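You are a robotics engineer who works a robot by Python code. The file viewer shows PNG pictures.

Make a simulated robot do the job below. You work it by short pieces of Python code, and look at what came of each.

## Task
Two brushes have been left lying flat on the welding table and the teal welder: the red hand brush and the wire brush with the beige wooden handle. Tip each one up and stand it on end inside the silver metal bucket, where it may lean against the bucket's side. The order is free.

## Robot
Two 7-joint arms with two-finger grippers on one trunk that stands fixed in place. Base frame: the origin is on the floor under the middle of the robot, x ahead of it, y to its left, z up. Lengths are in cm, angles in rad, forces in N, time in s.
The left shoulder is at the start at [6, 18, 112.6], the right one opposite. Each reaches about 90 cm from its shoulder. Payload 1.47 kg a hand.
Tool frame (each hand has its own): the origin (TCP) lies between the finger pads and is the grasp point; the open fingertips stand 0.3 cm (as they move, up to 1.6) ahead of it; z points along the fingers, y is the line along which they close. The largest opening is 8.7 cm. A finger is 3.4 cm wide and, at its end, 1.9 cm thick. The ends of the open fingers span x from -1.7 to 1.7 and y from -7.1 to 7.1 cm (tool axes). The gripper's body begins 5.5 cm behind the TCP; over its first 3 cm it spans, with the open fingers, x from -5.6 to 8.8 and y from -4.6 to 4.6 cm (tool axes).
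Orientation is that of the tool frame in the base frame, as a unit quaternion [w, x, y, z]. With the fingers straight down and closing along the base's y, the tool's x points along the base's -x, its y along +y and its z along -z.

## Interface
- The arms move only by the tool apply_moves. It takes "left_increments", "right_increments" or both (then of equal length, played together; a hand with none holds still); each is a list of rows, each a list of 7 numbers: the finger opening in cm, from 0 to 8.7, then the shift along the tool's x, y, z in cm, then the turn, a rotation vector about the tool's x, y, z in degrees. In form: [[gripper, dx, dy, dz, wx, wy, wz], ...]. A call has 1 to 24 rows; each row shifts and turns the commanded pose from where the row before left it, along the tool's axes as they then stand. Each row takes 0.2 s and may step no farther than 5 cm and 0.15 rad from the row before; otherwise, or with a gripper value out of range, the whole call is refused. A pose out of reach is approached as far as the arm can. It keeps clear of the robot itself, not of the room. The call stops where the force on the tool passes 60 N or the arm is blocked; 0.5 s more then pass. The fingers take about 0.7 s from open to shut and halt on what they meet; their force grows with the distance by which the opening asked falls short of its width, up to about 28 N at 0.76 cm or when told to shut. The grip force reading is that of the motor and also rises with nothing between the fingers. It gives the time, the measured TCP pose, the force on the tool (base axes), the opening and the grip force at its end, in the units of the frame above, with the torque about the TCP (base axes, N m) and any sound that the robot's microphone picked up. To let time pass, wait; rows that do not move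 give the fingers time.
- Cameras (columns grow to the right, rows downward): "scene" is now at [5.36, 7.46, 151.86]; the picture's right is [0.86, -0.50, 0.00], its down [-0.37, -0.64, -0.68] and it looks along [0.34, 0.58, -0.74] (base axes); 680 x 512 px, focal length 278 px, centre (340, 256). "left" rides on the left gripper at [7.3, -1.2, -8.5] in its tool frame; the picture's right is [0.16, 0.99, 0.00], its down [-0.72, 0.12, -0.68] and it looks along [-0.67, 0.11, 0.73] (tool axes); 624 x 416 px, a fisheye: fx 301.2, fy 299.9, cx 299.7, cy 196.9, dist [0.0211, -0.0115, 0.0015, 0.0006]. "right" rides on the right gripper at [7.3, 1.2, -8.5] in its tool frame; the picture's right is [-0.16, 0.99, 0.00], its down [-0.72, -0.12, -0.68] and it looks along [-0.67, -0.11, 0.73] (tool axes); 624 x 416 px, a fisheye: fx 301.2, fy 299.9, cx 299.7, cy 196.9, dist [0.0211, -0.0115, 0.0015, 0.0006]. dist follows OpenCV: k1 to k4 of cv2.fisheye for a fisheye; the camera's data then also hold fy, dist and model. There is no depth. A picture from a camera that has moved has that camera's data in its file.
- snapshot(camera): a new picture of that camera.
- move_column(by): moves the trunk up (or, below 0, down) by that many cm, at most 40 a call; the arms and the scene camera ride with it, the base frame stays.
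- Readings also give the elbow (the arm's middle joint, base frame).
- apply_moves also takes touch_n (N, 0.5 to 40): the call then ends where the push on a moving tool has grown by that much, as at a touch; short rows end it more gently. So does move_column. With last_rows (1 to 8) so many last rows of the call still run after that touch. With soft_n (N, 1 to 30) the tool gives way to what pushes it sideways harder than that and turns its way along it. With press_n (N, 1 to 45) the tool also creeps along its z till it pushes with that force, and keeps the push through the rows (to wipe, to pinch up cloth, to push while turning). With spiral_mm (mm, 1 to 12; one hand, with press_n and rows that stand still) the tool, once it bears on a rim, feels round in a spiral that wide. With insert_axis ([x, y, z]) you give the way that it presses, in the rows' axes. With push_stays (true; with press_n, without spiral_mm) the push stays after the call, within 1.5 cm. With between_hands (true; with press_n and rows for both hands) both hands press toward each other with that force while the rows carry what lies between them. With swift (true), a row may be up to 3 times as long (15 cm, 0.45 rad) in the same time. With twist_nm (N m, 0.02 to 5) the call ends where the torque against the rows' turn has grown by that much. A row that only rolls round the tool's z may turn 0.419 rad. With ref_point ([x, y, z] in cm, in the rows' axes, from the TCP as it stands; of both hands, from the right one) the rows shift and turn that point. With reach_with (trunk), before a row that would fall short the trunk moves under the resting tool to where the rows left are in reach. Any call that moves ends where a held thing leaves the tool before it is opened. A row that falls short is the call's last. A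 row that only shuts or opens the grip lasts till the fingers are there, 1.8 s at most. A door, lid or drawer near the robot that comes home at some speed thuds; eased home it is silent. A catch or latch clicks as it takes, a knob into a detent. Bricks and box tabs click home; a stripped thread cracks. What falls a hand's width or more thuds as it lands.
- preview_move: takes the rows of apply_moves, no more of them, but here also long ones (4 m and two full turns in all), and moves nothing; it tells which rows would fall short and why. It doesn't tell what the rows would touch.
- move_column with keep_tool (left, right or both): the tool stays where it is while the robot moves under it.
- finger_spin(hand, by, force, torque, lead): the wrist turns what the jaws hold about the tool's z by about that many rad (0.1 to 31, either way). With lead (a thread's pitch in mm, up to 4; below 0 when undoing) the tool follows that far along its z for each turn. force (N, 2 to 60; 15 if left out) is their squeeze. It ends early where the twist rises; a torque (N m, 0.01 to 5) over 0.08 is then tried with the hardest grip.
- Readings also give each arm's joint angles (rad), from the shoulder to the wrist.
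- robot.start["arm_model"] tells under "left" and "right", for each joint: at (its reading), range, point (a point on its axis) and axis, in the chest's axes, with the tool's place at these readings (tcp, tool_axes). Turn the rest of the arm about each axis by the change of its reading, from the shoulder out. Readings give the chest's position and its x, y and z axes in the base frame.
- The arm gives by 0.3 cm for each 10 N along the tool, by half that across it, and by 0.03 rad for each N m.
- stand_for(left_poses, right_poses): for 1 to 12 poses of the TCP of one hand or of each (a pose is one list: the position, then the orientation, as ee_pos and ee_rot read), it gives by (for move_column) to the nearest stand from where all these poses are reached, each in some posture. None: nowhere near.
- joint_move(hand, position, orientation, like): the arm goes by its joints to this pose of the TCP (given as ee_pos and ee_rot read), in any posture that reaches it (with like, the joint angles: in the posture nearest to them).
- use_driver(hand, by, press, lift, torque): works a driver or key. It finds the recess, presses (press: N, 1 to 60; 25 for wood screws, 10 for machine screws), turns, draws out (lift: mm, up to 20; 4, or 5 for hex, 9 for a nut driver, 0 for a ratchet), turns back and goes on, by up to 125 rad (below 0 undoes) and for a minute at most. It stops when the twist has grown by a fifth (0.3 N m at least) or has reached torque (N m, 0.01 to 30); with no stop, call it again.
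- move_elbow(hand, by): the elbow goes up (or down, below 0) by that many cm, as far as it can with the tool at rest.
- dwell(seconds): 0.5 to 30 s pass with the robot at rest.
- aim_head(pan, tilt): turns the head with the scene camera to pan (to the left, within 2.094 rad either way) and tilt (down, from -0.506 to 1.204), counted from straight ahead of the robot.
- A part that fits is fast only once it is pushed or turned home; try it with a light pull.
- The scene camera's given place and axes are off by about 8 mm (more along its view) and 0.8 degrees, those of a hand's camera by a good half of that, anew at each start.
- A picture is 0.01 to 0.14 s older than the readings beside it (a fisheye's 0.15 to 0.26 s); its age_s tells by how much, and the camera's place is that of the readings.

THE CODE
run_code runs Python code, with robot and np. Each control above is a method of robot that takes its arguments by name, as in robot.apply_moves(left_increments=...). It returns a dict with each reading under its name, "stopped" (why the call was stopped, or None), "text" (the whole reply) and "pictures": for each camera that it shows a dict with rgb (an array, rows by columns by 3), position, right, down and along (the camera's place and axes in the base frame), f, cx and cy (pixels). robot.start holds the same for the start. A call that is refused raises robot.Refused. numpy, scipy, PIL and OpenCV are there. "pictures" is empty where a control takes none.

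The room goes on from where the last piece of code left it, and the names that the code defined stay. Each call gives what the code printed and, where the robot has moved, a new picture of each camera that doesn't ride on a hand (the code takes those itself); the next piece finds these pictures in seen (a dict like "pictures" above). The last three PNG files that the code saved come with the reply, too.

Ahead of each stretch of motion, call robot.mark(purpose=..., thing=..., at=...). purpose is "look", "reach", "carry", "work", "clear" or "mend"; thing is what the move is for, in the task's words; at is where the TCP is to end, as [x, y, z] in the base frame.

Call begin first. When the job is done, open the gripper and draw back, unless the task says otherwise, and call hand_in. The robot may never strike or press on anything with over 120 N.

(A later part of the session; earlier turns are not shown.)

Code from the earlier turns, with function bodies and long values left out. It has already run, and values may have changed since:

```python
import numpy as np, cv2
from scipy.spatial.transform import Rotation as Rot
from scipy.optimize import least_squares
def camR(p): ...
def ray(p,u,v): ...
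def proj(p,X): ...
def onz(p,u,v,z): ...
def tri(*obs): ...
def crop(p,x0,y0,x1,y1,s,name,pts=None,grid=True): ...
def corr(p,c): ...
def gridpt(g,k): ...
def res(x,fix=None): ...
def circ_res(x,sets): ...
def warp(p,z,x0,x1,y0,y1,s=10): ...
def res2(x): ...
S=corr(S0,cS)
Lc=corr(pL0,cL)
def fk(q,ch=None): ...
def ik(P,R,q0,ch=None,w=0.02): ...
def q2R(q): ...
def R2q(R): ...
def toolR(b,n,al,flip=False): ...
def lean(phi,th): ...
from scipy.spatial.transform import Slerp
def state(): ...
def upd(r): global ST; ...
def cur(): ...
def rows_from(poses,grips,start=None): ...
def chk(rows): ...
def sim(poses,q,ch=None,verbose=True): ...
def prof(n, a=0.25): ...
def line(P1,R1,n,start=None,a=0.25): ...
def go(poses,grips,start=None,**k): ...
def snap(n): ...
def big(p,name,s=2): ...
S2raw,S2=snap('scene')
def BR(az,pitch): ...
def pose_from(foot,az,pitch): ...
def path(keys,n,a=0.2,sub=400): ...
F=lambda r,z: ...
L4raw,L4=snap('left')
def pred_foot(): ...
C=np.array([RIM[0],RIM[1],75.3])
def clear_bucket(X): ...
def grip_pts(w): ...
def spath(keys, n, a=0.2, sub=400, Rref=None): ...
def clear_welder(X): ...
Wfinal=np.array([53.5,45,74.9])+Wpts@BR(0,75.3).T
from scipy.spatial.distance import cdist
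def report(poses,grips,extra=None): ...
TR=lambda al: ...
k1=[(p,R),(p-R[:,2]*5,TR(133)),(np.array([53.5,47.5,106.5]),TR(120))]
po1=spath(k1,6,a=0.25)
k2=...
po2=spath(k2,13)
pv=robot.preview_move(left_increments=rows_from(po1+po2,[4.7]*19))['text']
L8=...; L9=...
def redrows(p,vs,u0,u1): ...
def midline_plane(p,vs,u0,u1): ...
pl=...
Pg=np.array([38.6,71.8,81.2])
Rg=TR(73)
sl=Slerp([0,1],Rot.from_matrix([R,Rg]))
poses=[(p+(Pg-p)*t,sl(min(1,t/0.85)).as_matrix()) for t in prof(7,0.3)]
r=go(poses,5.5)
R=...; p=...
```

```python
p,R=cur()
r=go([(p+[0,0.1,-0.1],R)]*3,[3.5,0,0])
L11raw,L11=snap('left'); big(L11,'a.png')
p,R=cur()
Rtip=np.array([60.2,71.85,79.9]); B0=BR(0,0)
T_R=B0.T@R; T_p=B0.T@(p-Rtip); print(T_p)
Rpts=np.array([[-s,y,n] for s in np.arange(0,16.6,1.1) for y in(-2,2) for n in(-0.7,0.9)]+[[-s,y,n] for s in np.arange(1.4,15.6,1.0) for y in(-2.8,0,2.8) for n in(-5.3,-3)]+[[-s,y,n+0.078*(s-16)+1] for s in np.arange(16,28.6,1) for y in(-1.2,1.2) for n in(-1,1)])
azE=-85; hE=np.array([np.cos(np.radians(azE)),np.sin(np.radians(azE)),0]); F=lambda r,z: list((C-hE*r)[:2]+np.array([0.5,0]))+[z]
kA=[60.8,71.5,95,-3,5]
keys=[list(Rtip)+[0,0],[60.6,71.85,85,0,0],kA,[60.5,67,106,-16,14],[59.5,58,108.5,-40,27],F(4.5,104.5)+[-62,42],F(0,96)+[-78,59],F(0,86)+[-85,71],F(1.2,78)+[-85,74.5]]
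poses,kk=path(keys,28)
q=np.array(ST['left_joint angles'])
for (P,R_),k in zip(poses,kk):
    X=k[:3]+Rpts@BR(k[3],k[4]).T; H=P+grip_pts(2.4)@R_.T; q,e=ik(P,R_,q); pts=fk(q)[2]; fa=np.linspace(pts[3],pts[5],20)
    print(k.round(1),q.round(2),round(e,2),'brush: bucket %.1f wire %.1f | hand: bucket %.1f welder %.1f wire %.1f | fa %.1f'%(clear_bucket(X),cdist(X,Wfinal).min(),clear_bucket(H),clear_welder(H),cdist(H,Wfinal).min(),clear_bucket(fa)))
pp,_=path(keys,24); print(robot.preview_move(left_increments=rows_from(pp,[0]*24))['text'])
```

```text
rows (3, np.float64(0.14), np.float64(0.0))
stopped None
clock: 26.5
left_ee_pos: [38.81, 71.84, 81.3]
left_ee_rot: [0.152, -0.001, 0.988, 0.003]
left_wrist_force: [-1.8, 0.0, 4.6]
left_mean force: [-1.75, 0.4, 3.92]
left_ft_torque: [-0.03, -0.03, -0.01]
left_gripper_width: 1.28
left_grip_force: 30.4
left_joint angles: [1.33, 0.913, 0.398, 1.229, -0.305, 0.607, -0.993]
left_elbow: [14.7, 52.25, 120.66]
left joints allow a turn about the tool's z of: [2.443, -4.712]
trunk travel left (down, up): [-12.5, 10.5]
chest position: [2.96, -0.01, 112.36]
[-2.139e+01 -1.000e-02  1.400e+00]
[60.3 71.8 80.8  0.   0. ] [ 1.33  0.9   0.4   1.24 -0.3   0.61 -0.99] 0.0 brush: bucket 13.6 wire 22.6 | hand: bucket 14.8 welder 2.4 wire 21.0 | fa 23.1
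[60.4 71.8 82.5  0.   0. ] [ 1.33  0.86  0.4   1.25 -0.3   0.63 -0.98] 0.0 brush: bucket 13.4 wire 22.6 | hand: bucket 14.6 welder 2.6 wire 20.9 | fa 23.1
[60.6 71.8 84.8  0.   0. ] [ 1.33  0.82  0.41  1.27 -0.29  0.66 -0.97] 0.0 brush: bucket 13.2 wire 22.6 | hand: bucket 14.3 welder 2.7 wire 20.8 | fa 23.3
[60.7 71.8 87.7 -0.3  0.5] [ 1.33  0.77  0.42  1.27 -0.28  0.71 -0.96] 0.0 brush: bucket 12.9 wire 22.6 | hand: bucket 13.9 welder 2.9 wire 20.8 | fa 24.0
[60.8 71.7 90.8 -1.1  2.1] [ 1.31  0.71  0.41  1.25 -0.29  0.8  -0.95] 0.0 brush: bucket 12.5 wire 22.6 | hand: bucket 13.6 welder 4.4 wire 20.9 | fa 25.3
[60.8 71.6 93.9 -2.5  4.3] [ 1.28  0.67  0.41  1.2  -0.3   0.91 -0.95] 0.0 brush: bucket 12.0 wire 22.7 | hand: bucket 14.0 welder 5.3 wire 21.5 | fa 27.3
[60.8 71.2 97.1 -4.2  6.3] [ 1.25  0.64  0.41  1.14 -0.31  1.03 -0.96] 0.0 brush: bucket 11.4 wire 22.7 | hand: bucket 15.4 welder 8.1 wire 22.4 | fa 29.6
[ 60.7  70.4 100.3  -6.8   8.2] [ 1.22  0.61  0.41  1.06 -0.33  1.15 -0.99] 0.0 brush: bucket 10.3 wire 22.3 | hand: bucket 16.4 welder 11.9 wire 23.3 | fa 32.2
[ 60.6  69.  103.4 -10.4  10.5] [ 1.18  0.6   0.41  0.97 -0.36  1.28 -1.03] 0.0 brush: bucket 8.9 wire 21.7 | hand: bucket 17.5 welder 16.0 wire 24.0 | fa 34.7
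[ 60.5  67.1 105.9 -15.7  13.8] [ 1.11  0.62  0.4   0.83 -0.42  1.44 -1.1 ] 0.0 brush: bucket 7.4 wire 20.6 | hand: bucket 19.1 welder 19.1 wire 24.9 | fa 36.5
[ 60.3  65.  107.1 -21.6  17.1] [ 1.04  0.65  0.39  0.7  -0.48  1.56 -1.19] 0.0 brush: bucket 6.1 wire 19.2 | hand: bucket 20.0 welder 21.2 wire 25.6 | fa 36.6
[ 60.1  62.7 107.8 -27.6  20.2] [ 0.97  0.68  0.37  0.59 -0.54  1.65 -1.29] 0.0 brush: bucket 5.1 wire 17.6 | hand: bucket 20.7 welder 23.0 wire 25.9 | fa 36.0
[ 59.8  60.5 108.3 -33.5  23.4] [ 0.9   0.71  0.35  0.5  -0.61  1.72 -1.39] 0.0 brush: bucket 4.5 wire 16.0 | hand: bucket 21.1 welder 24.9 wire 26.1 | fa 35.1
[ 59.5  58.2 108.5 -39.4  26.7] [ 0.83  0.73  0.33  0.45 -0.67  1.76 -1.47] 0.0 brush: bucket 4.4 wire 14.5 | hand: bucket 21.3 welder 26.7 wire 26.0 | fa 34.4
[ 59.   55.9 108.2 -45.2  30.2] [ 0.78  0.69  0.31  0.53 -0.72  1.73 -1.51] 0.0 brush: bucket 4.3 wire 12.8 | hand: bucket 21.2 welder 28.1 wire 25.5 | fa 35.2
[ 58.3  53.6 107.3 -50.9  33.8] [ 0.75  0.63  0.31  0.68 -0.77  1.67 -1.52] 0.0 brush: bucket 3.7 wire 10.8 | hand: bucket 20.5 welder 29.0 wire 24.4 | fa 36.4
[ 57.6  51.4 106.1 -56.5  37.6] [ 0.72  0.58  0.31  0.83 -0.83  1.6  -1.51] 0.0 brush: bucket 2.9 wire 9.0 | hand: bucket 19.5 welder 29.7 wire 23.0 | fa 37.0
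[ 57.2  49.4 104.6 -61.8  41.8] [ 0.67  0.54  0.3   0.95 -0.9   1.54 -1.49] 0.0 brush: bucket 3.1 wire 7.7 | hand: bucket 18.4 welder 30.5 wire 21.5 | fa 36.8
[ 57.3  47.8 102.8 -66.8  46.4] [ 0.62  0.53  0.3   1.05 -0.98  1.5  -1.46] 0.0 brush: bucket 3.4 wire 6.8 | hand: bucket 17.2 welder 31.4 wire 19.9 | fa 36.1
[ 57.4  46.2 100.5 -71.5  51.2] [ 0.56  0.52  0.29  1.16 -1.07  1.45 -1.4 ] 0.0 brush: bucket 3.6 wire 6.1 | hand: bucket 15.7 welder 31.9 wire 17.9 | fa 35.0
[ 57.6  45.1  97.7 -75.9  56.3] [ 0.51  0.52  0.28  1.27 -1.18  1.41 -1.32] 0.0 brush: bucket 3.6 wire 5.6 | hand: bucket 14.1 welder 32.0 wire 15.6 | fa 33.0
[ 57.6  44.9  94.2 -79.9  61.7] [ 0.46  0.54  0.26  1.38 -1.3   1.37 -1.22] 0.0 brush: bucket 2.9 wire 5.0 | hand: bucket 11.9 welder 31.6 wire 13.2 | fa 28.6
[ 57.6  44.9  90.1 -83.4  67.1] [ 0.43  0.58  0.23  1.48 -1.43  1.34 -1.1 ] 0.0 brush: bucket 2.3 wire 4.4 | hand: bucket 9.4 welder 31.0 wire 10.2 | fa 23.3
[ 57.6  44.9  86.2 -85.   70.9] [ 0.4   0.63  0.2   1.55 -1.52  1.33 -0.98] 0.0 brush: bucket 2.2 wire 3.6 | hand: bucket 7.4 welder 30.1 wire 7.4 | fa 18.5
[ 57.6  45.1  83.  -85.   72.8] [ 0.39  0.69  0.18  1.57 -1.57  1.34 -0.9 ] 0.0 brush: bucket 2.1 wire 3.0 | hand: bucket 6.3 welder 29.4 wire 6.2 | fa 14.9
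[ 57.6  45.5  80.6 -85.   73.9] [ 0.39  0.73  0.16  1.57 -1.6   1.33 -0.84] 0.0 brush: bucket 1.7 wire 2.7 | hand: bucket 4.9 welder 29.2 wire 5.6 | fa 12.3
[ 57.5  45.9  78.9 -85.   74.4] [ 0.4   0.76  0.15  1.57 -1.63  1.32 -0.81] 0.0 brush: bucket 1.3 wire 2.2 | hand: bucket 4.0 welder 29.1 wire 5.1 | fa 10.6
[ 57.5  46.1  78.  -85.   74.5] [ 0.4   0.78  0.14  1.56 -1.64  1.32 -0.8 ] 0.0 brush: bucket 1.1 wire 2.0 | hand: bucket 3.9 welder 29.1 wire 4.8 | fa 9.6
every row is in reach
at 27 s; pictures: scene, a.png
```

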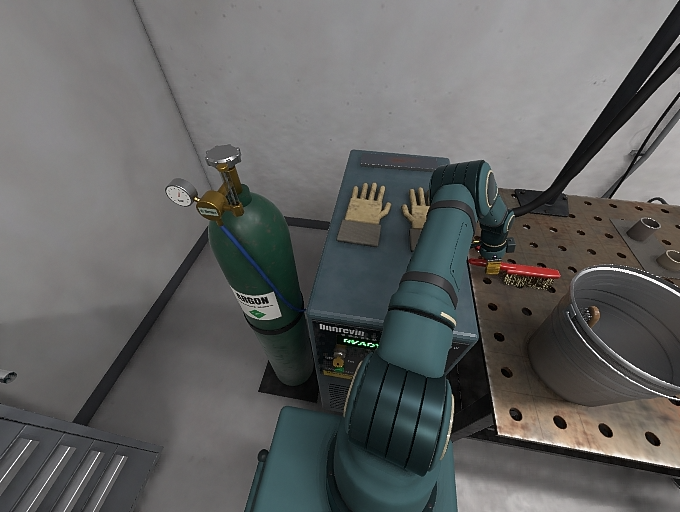

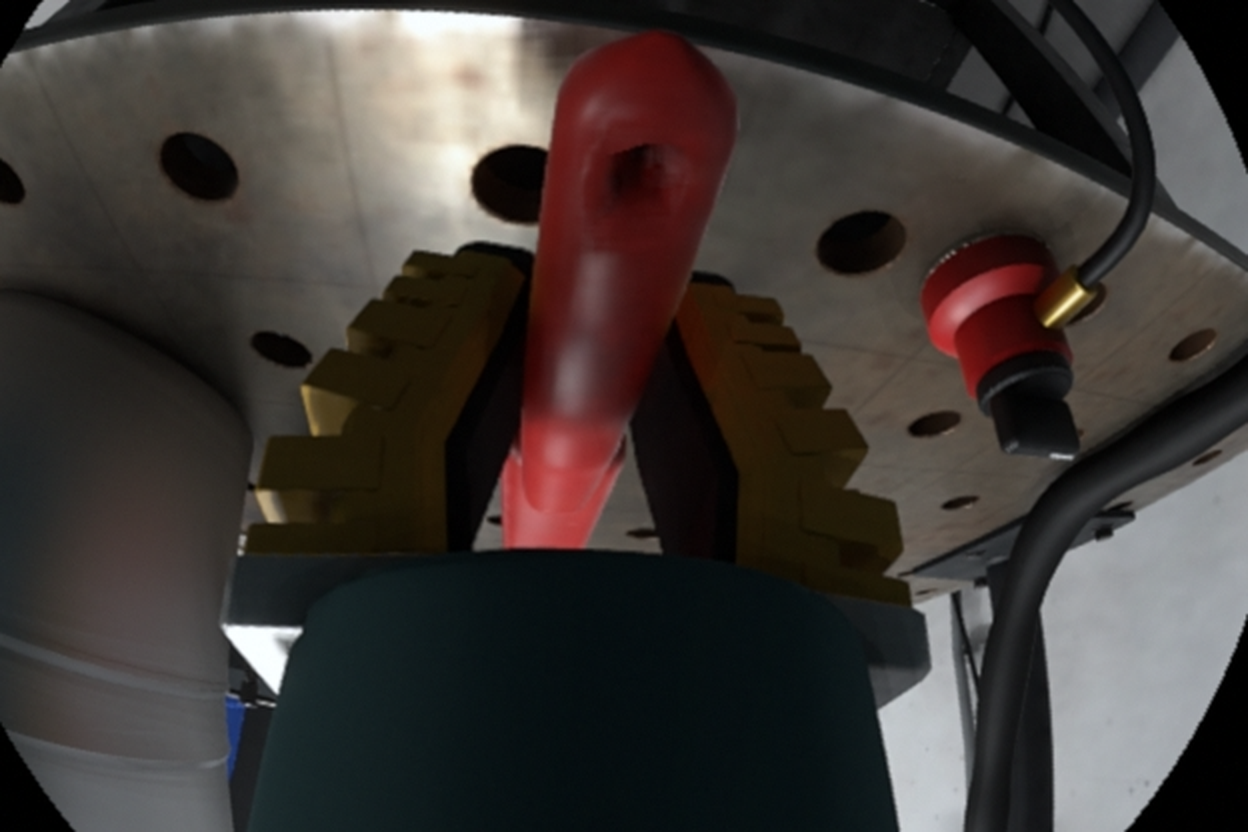

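```python
kA=[60.5,68,104.5,-13,11]
keys=[list(Rtip)+[0,0],[60.6,71.85,85,0,0],[60.8,71.5,95,-3,4.5],kA]
poses,kk=path(keys,11)
robot.mark(purpose="carry",thing="red hand brush",at=pose_from(F(1.5,75.3),-85,74)[0].round(1).tolist())
r=go(poses,0)
L12raw,L12=snap('left'); S5raw,S5=snap('scene'); R12raw,R12=snap('right'); big(L12,'a.png')
f,B=pred_foot(); print(f)
key=np.array([[0,-1.1,0.6],[0,1.1,0.6],[-1.4,-2.7,-5.2],[-15.4,-2.7,-5.2],[-28.3,0,1.9]])
crop(S5,480,130,680,330,5,'b.png',pts=proj(S5,f+key@B.T))
big(R12,'c.png')
```

```text
rows (11, np.float64(3.05), np.float64(0.057))
stopped None
clock: 29.2
left_ee_pos: [40.52, 72.59, 109.81]
left_ee_rot: [0.054, 0.114, 0.992, -0.005]
left_wrist_force: [-0.5, -0.4, -2.9]
left_ft_torque: [0.08, 0.18, 0.01]
left_gripper_width: 1.14
left_grip_force: 29.8
left_joint angles: [1.162, 0.606, 0.417, 0.922, -0.374, 1.339, -1.07]
left_elbow: [16.75, 47.25, 131.6]
left joints allow a turn about the tool's z of: [2.094, -4.363]
trunk travel left (down, up): [-12.5, 10.5]
chest position: [3.0, 0.05, 112.41]
[ 60.67365443  67.85102551 104.25441418]
at 29 s; pictures: scene, a.png, b.png, c.png
```

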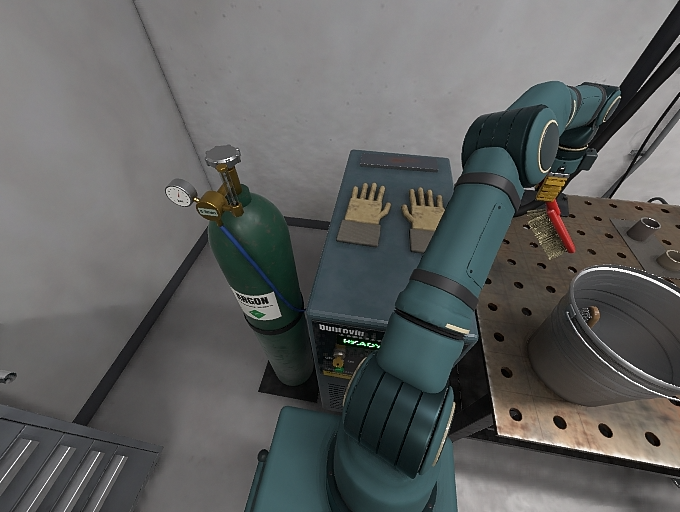

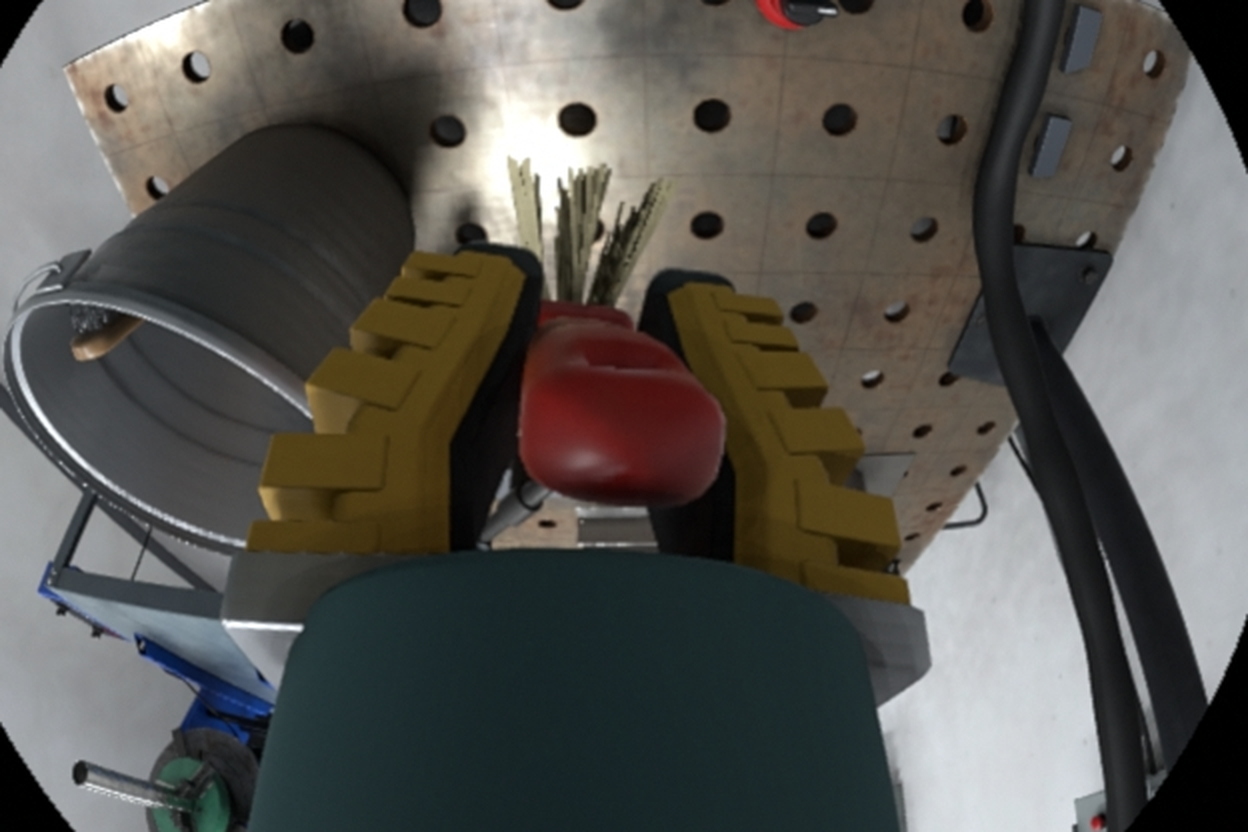

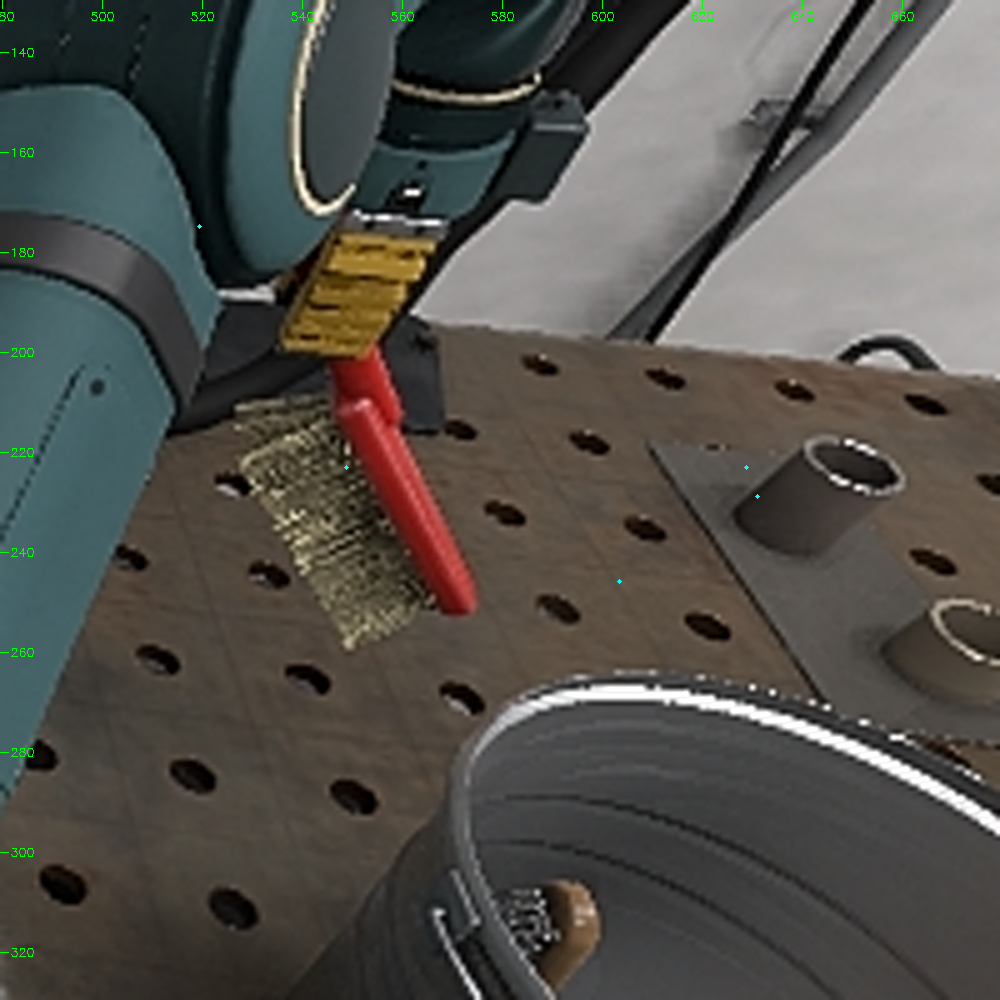

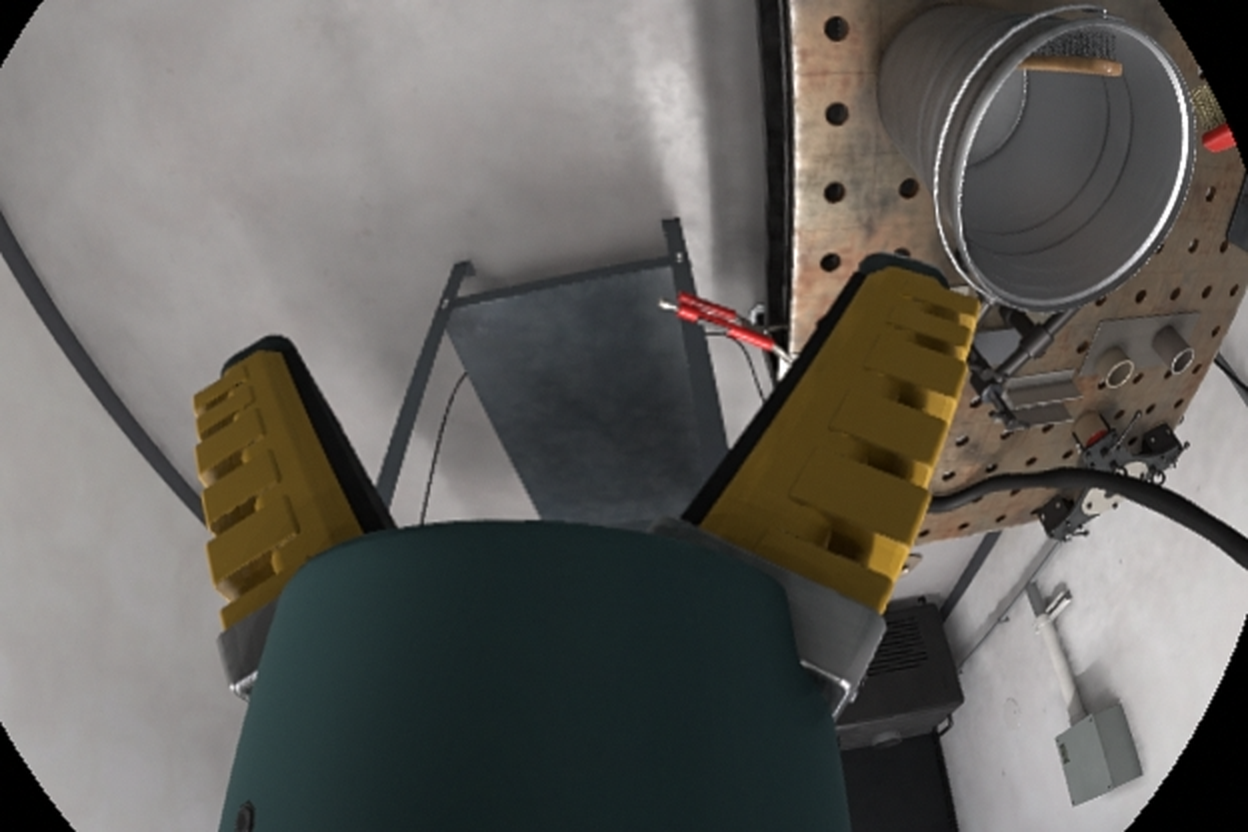

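```python
crop(S5,515,180,595,270,12,'a.png'); crop(R12,570,20,624,100,12,'b.png')
p,R=cur()
obs=[(S5,(-1.4,-2.7,-5.2),(549,259)),(S5,(-15.4,-2.7,-5.2),(527.5,222.5)),(S5,(-15.4,2.7,-5.2),(526.5,211.5)),(L12,(-15.4,-2.7,-5.2),(254.5,79)),(L12,(-15.4,2.7,-5.2),(335.5,91)),(S5,(0,-1.1,0),(571.5,251.5)),(R12,(0,-1.1,0),(602,71))]
f0,B0_=pred_foot()
def bpose(x):
    Rx=Rot.from_rotvec(B0_@np.array(x[:3])).as_matrix(); return p+Rx@(f0-p)+Rx@B0_@np.array(x[3:6]),Rx@B0_
def rs(x):
    f,B=bpose(x); return np.r_[np.concatenate([(proj(c,f+B@np.array(X))[0]-uv)/(3 if c is L12 else 1) for c,X,uv in obs]),x[0]/.05,x[2]/.05,x[3:6]/0.7]
s=least_squares(rs,[0,.5,0,0,0,0]); print(np.degrees(s.x[:3]).round(1),s.x[3:].round(2),s.fun.round(1))
f,B=bpose(s.x); print(f,'pitch',np.degrees(np.arcsin(-B[2,0])),'alpha',np.degrees(np.arccos(B[:,0]@R[:,2])))
print('handle end in tool',R.T@(f+B@np.array([-28.3,0,1.9])-p))
print(tri((S5,571.5,251.5),(R12,602,71)))
crop(L12,200,50,400,290,5,'c.png',pts=proj(L12,f+np.array([[-28.3,0,1.9],[-15.4,2.7,-5.2],[-15.4,-2.7,-5.2],[-16.5,2,-0.7],[-16.5,-2,-0.7]])@B.T))
```

```text
[-1.2 33.   1.4] [ 0.59 -0.01  0.3 ] [-0.4 -1.3  0.4  0.4  0.3 -1.1 -0.9 -0.4  1.  -1.2  1.1  0.2 -1.5  0.1
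 -0.4  0.5  0.8 -0.   0.4]
[55.14971363 69.47760789 93.67089551] pitch 44.303094556699406 alpha 39.47945852602138
handle end in tool [ 3.40516937 -0.05414657 -5.38726618]
(array([54.71, 68.52, 93.83]), array([0.17, 0.17]))
at 29 s; pictures: a.png, b.png, c.png
```

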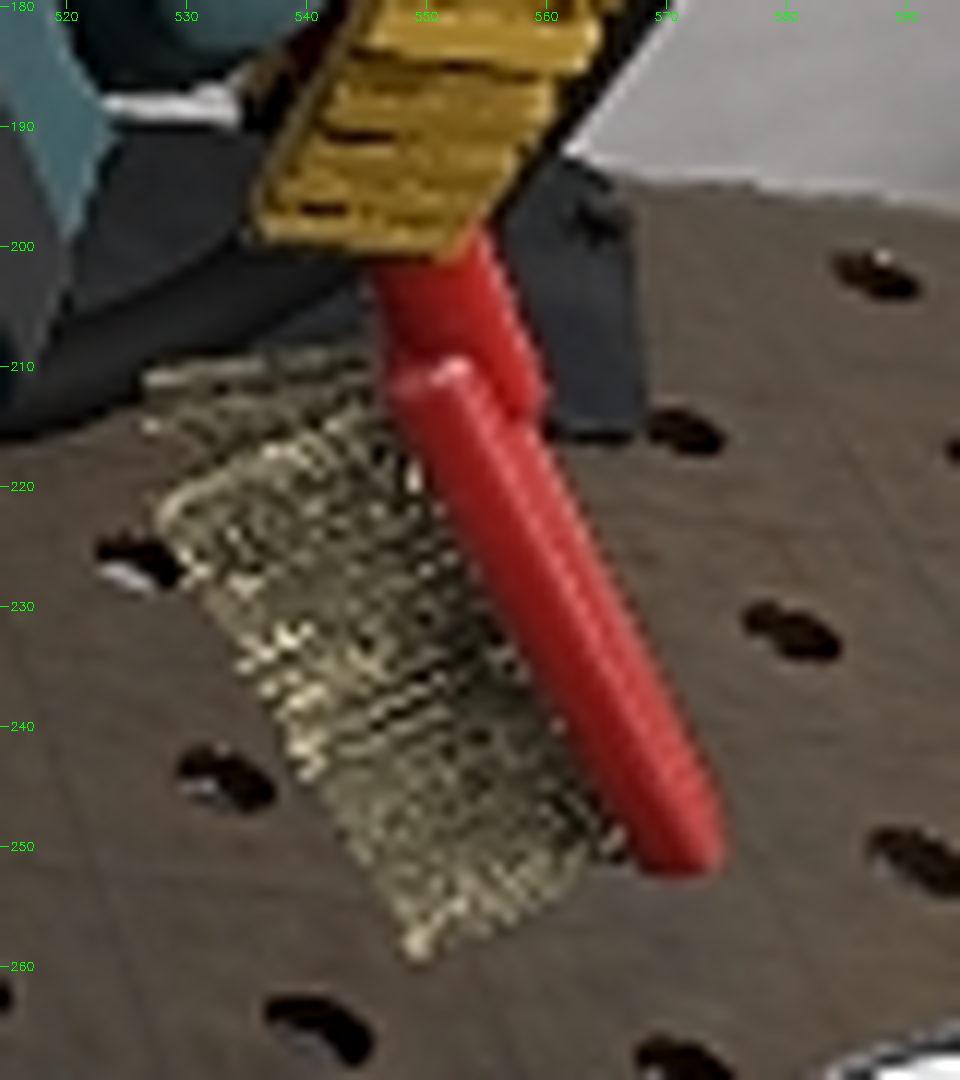

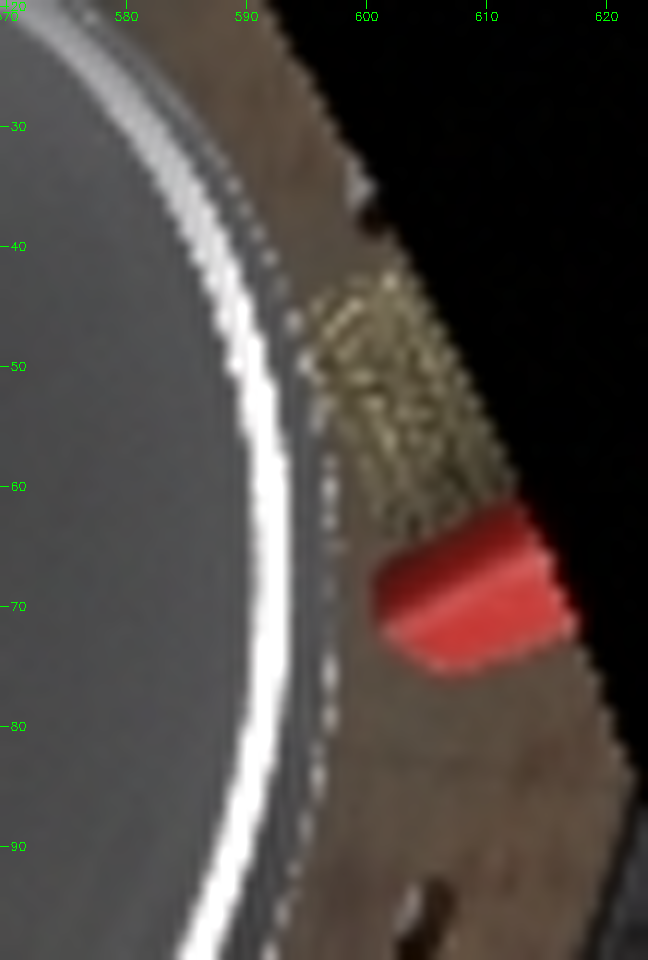

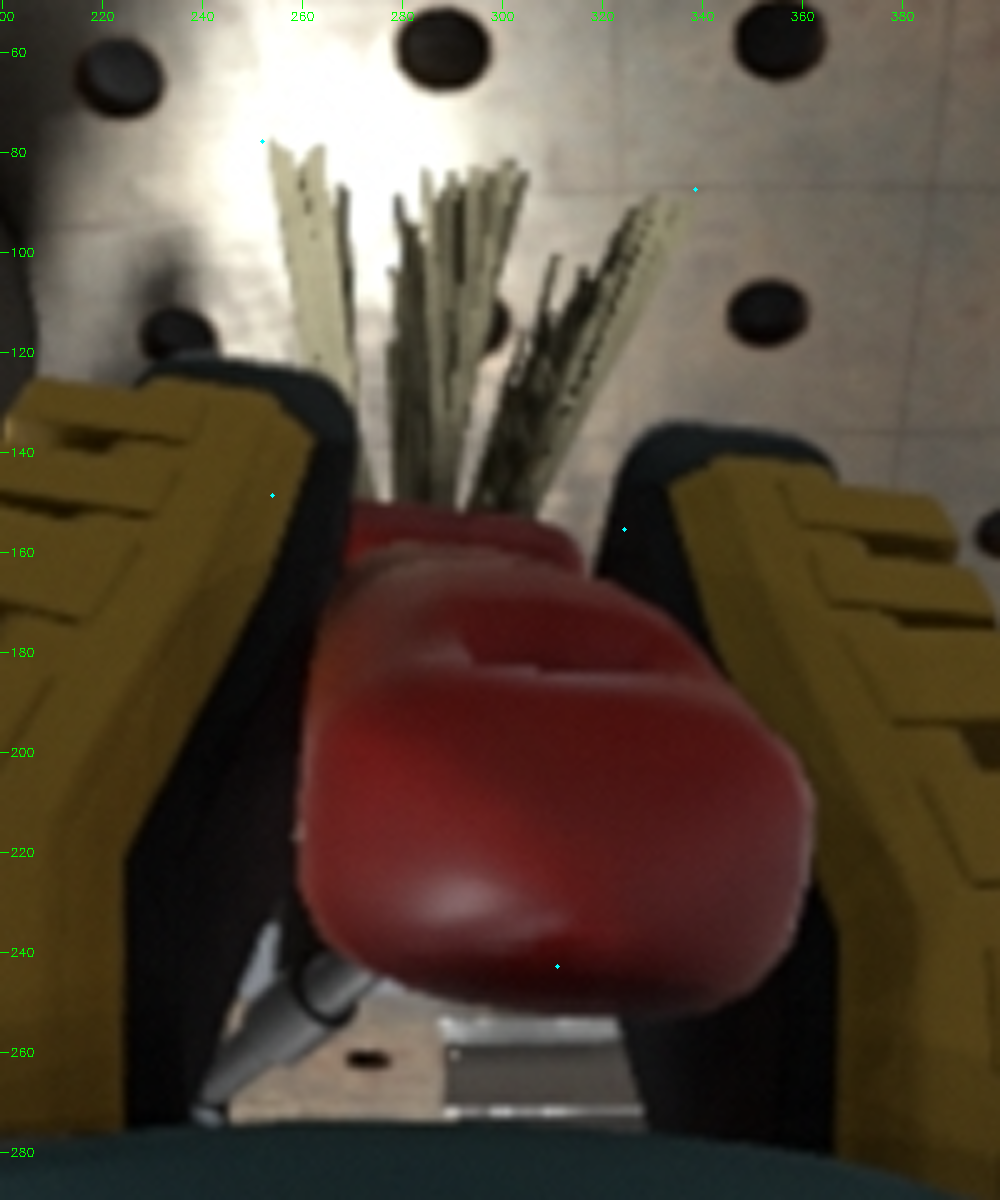

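```python
def onplane(c,u,v,f,B,y):
    d=ray(c,u,v); o=B.T@(c['position']-f); dd=B.T@d; return (o+dd*(y-o[1])/dd[1]).round(2)
print('bristle corner',onplane(S5,549,259.5,f,B,-2.6),'tip low',onplane(S5,568,252.5,f,B,-1.1),'tip top',onplane(S5,574,251.5,f,B,-1.1))
print('lying',onz(S2,549.5,290.5,74.7),onz(S2,559.8,276,80.3))
Rf,RB=f.copy(),B.copy()
azn=np.degrees(np.arctan2(B[1,0],B[0,0])); pin=np.degrees(np.arcsin(-B[2,0])); print(azn,pin,'roll',np.degrees(np.arcsin(B[2,1])))
# in-hand pose: pure pivot about the closing axis (small fitted roll and yaw dropped)
Bn=Rot.from_rotvec(B0_[:,1]*np.radians(33)).as_matrix()@B0_
fn=np.array([54.95,69.3,93.7])
T_R=Bn.T@R; T_p=Bn.T@(p-fn); print(T_p)
azn=np.degrees(np.arctan2(Bn[1,0],Bn[0,0])); pin=np.degrees(np.arcsin(-Bn[2,0])); print(azn,pin)
keys=[list(fn)+[azn,pin],[55,67,102,-14,45],[55.7,60,107.3,-20,46],[57.3,51,106.5,-40,51],[58.3,45.5,101,-64,60],F(-0.8,92)+[-81,69],F(0,84)+[-85,73.5],F(1.3,77.3)+[-85,75]]
poses,kk=path(keys,22)
q=np.array(ST['left_joint angles'])
for (P,R_),k in zip(poses,kk):
    X=k[:3]+Rpts@BR(k[3],k[4]).T; H=P+grip_pts(2.4)@R_.T; q,e=ik(P,R_,q); pts=fk(q)[2]; fa=np.linspace(pts[3],pts[5],20)
    print(k.round(1),q.round(2),round(e,2),'brush: bucket %.1f wire %.1f | hand: bucket %.1f wire %.1f | fa %.1f'%(clear_bucket(X),cdist(X,Wfinal).min(),clear_bucket(H),cdist(H,Wfinal).min(),clear_bucket(fa)))
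rows=rows_from(poses,[0]*22); print(chk(rows),robot.preview_move(left_increments=rows)['text'])
```

```text
bristle corner [-0.59 -2.6  -5.36] tip low [-0.1  -1.1  -0.98] tip top [ 0.04 -1.1   0.3 ]
lying [59.66367481 69.17547367 74.7       ] [60.19026235 71.01232594 80.3       ]
-11.958398254999498 44.303094556699406 roll -0.5787962568631843
[-21.84292048  -0.15233641   1.20196442]
-13.40946813076497 44.27592335953959
[ 55.   69.3  94.7 -13.4  44.3] [ 1.16  0.6   0.42  0.91 -0.38  1.35 -1.07] 0.0 brush: bucket 10.0 wire 20.9 | hand: bucket 18.2 wire 24.3 | fa 36.0
[ 55.   69.   96.4 -13.5  44.5] [ 1.15  0.59  0.42  0.88 -0.38  1.4  -1.07] 0.0 brush: bucket 9.5 wire 20.7 | hand: bucket 19.1 wire 24.8 | fa 37.1
[ 55.   68.4  99.  -13.6  44.7] [ 1.13  0.56  0.42  0.85 -0.38  1.45 -1.07] 0.0 brush: bucket 8.6 wire 20.1 | hand: bucket 20.2 wire 25.4 | fa 38.7
[ 55.   66.9 102.1 -14.   45. ] [ 1.1   0.52  0.43  0.84 -0.38  1.51 -1.05] 0.0 brush: bucket 7.6 wire 18.9 | hand: bucket 21.8 wire 26.2 | fa 40.5
[ 55.2  64.5 105.1 -15.6  45.3] [ 1.07  0.47  0.44  0.85 -0.39  1.56 -1.05] 0.0 brush: bucket 6.8 wire 16.8 | hand: bucket 23.2 wire 26.6 | fa 42.3
[ 55.6  60.9 107.2 -19.   45.8] [ 1.04  0.42  0.45  0.9  -0.39  1.58 -1.05] 0.0 brush: bucket 5.7 wire 14.0 | hand: bucket 24.1 wire 26.4 | fa 43.6
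[ 56.2  57.  107.2 -24.9  47.1] [ 1.    0.39  0.47  0.96 -0.42  1.58 -1.08] 0.0 brush: bucket 4.5 wire 11.1 | hand: bucket 23.4 wire 25.0 | fa 43.5
[ 56.7  54.2 107.  -31.1  48.6] [ 0.95  0.41  0.49  0.96 -0.46  1.61 -1.13] 0.0 brush: bucket 4.4 wire 9.3 | hand: bucket 23.0 wire 24.2 | fa 42.9
[ 57.1  51.9 106.7 -37.3  50.2] [ 0.9   0.43  0.5   0.94 -0.51  1.63 -1.18] 0.0 brush: bucket 4.3 wire 8.1 | hand: bucket 22.8 wire 23.5 | fa 42.3
[ 57.5  50.  106.1 -43.4  52.1] [ 0.84  0.46  0.51  0.92 -0.57  1.65 -1.24] 0.0 brush: bucket 4.5 wire 7.3 | hand: bucket 22.5 wire 22.9 | fa 41.6
[ 57.8  48.4 105.1 -49.4  54.1] [ 0.79  0.49  0.51  0.92 -0.62  1.66 -1.3 ] 0.0 brush: bucket 4.8 wire 6.7 | hand: bucket 21.7 wire 21.9 | fa 40.6
[ 58.1  47.  103.6 -55.4  56.4] [ 0.75  0.51  0.51  0.93 -0.68  1.64 -1.35] 0.0 brush: bucket 5.2 wire 6.3 | hand: bucket 20.7 wire 20.7 | fa 39.6
[ 58.3  45.9 101.9 -61.3  58.8] [ 0.71  0.53  0.51  0.97 -0.73  1.61 -1.39] 0.0 brush: bucket 5.4 wire 6.2 | hand: bucket 19.6 wire 19.4 | fa 38.5
[ 58.3  45.2  99.9 -67.1  61.4] [ 0.69  0.54  0.51  1.02 -0.78  1.57 -1.43] 0.0 brush: bucket 5.2 wire 6.0 | hand: bucket 18.2 wire 17.8 | fa 37.5
[ 58.1  44.6  97.4 -72.9  64.2] [ 0.68  0.54  0.51  1.1  -0.84  1.5  -1.46] 0.0 brush: bucket 4.9 wire 5.6 | hand: bucket 16.5 wire 15.9 | fa 36.1
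[ 57.8  44.2  94.2 -78.5  67.2] [ 0.67  0.54  0.51  1.21 -0.9   1.41 -1.46] 0.0 brush: bucket 4.5 wire 5.1 | hand: bucket 14.2 wire 13.4 | fa 34.2
[ 57.7  44.1  90.3 -82.3  70.2] [ 0.66  0.56  0.49  1.32 -0.98  1.32 -1.42] 0.0 brush: bucket 3.7 wire 4.2 | hand: bucket 11.3 wire 10.4 | fa 31.2
[ 57.6  44.5  86.4 -84.5  72.5] [ 0.65  0.59  0.47  1.39 -1.05  1.24 -1.36] 0.0 brush: bucket 3.0 wire 3.5 | hand: bucket 8.3 wire 8.0 | fa 27.5
[ 57.6  45.   82.8 -85.   73.9] [ 0.65  0.62  0.44  1.43 -1.11  1.18 -1.3 ] 0.0 brush: bucket 2.4 wire 2.9 | hand: bucket 5.8 wire 6.8 | fa 24.0
[ 57.6  45.5  80.1 -85.   74.6] [ 0.66  0.66  0.42  1.45 -1.15  1.14 -1.26] 0.0 brush: bucket 1.8 wire 2.6 | hand: bucket 4.6 wire 6.2 | fa 21.6
[ 57.5  45.9  78.3 -85.   74.9] [ 0.66  0.68  0.41  1.46 -1.17  1.12 -1.24] 0.0 brush: bucket 1.3 wire 2.1 | hand: bucket 4.2 wire 5.9 | fa 20.1
[ 57.5  46.2  77.3 -85.   75. ] [ 0.66  0.7   0.4   1.46 -1.18  1.1  -1.23] 0.0 brush: bucket 1.0 wire 1.8 | hand: bucket 3.9 wire 5.6 | fa 19.3
(22, np.float64(3.71), np.float64(0.111)) every row is in reach
at 29 s; pictures: scene
```

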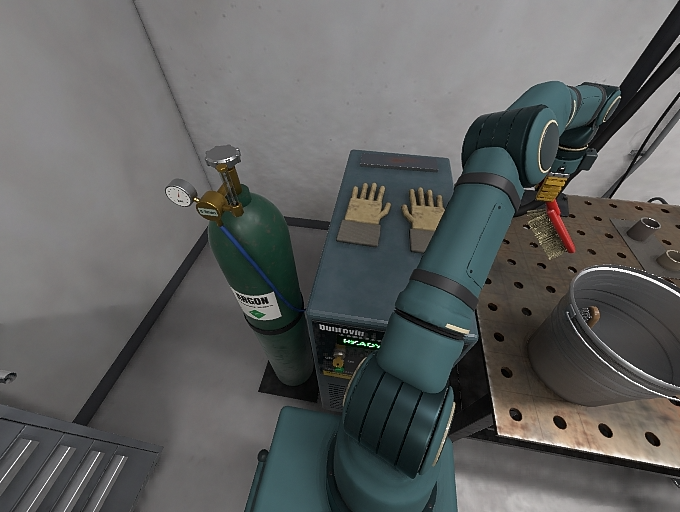

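```python
Rpts=np.array([[-s,y,n] for s in np.arange(0,16.6,1.1) for y in(-1.8,1.8) for n in(-0.9,0.9)]+[[-s,y,n] for s in np.arange(0.6,15.7,1.0) for y in(-2.8,0,2.8) for n in(-5.3,-3)]+[[-s,y,n+0.078*(s-16)+1] for s in np.arange(16,28.6,1) for y in(-1.2,1.2) for n in(-1,1)])
keys=[list(fn)+[azn,pin],[55,67,102,-14,45.5],[55.7,60,107.6,-20,47],[57.3,51.5,106.8,-40,53],[58.3,46.5,101,-64,64],[58.1,45.5,92,-81,75],[57.9,46,84,-85,80.5],[57.75,46.5,77.3,-85,82]]
poses,kk=path(keys,24)
q=np.array(ST['left_joint angles']); out=[]
for (P,R_),k in zip(poses,kk):
    X=k[:3]+Rpts@BR(k[3],k[4]).T; H=P+grip_pts(2.4)@R_.T; q,e=ik(P,R_,q)
    out.append([e,q[3],q[5],clear_bucket(X),cdist(X,Wfinal).min(),clear_bucket(H),cdist(H,Wfinal).min()])
out=np.array(out); print(out.min(0).round(2),out.max(0).round(2))
pv=robot.preview_move(left_increments=rows_from(poses,[0]*24))['text']; print(pv)
if 'every row' in pv and out[:,3:].min()>1.2:
    r=go(poses,0)
    L13raw,L13=snap('left'); R13raw,R13=snap('right'); big(L13,'a.png')
    f,B=pred_foot(); print(f)
    key=np.array([[0,-1.1,0],[0,1.1,0],[-0.6,-2.7,-5.2],[-0.6,2.7,-5.2],[-15.4,-2.7,-5.2],[-15.4,2.7,-5.2],[-16.5,0,0.9]])
    crop(R13,430,0,624,170,6,'b.png',pts=proj(R13,f+key@B.T))
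```

```text
[0.   0.82 1.16 2.34 2.33 5.79 5.56] [ 0.    1.51  1.71 10.16 20.76 24.22 26.89]
every row is in reach
rows (24, np.float64(3.49), np.float64(0.105))
stopped None
clock: 34.3
left_ee_pos: [57.44, 48.42, 98.96]
left_ee_rot: [-0.194, 0.65, 0.711, 0.185]
left_wrist_force: [0.3, -0.7, -1.9]
left_ft_torque: [0.01, -0.03, -0.03]
left_gripper_width: 1.14
left_grip_force: 29.7
left_joint angles: [0.588, 0.703, 0.38, 1.513, -1.304, 1.157, -1.079]
left_elbow: [28.91, 39.2, 131.41]
left joints allow a turn about the tool's z of: [1.92, -4.189]
trunk travel left (down, up): [-12.5, 10.5]
chest position: [2.92, 0.06, 112.45]
[57.87792686 46.44406218 77.17732363]
at 34 s; pictures: scene, a.png, b.png
```

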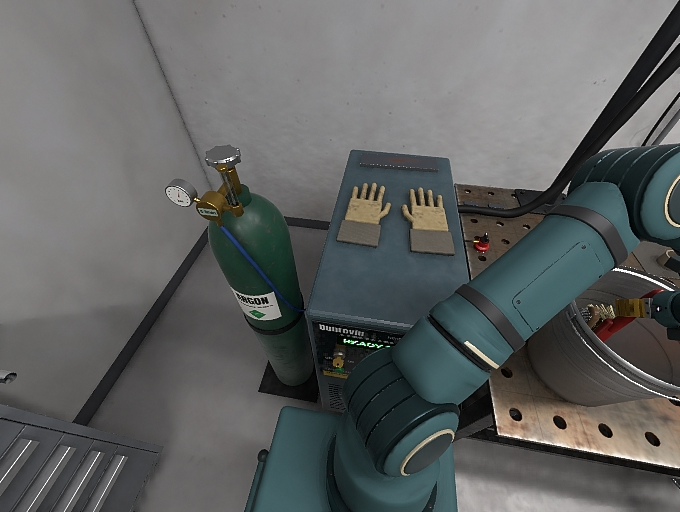

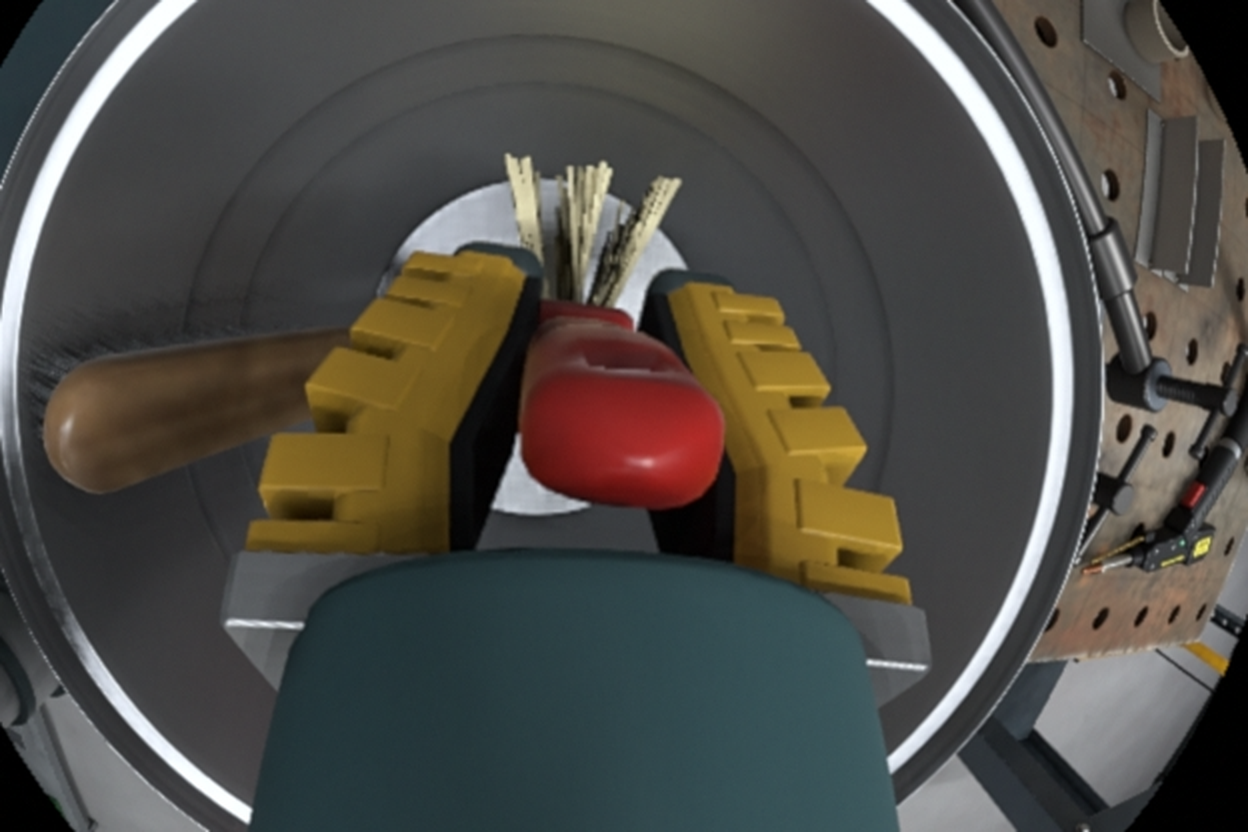

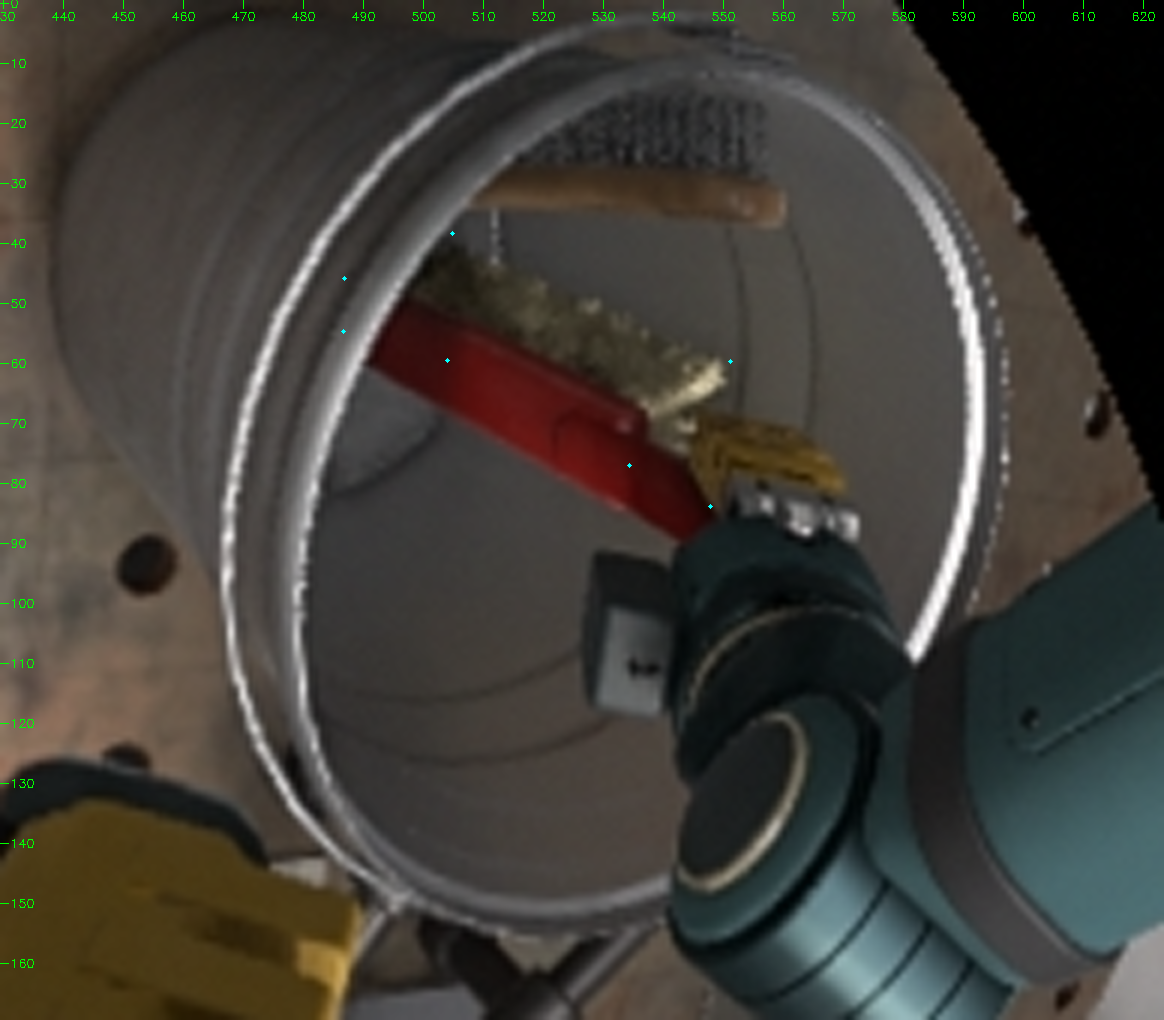

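```python
p,R=cur()
r=go([(p+np.array([0,0,-d]),R) for d in (0.5,1.0,1.4,1.7,1.95,2.15,2.3,2.45,2.6,2.75,2.9,3.05,3.2)],0,touch_n=3.0)
f,B=pred_foot(); print(f,'pitch',np.degrees(np.arcsin(-B[2,0])),'roll',np.degrees(np.arcsin(B[2,1])))
L14raw,L14=snap('left'); big(L14,'a.png')
```

```text
rows (13, np.float64(0.5), np.float64(0.0))
stopped stopped in row 8 (left hand): the force on the tool changed by as much as was asked; the commanded pose now lies on the row's line, as far along as the tool got
clock: 36.3
left_ee_pos: [57.28, 48.43, 97.16]
left_ee_rot: [-0.195, 0.65, 0.711, 0.186]
left_wrist_force: [0.2, 0.1, -1.7]
left_ft_torque: [0.0, -0.04, 0.01]
left_gripper_width: 1.14
left_grip_force: 30.0
left_joint angles: [0.586, 0.73, 0.361, 1.518, -1.323, 1.134, -1.051]
left_elbow: [28.96, 39.53, 131.22]
left joints allow a turn about the tool's z of: [1.92, -4.189]
trunk travel left (down, up): [-12.4, 10.6]
chest position: [2.92, 0.05, 112.45]
stopped in row 8 (left hand): the force on the tool changed by as much as was asked; the commanded pose now lies on the row's line, as far along as the tool got
[57.71523472 46.51333857 75.37197394] pitch 81.7371237914225 roll 0.2922654380942816
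at 36 s; pictures: scene, a.png
```

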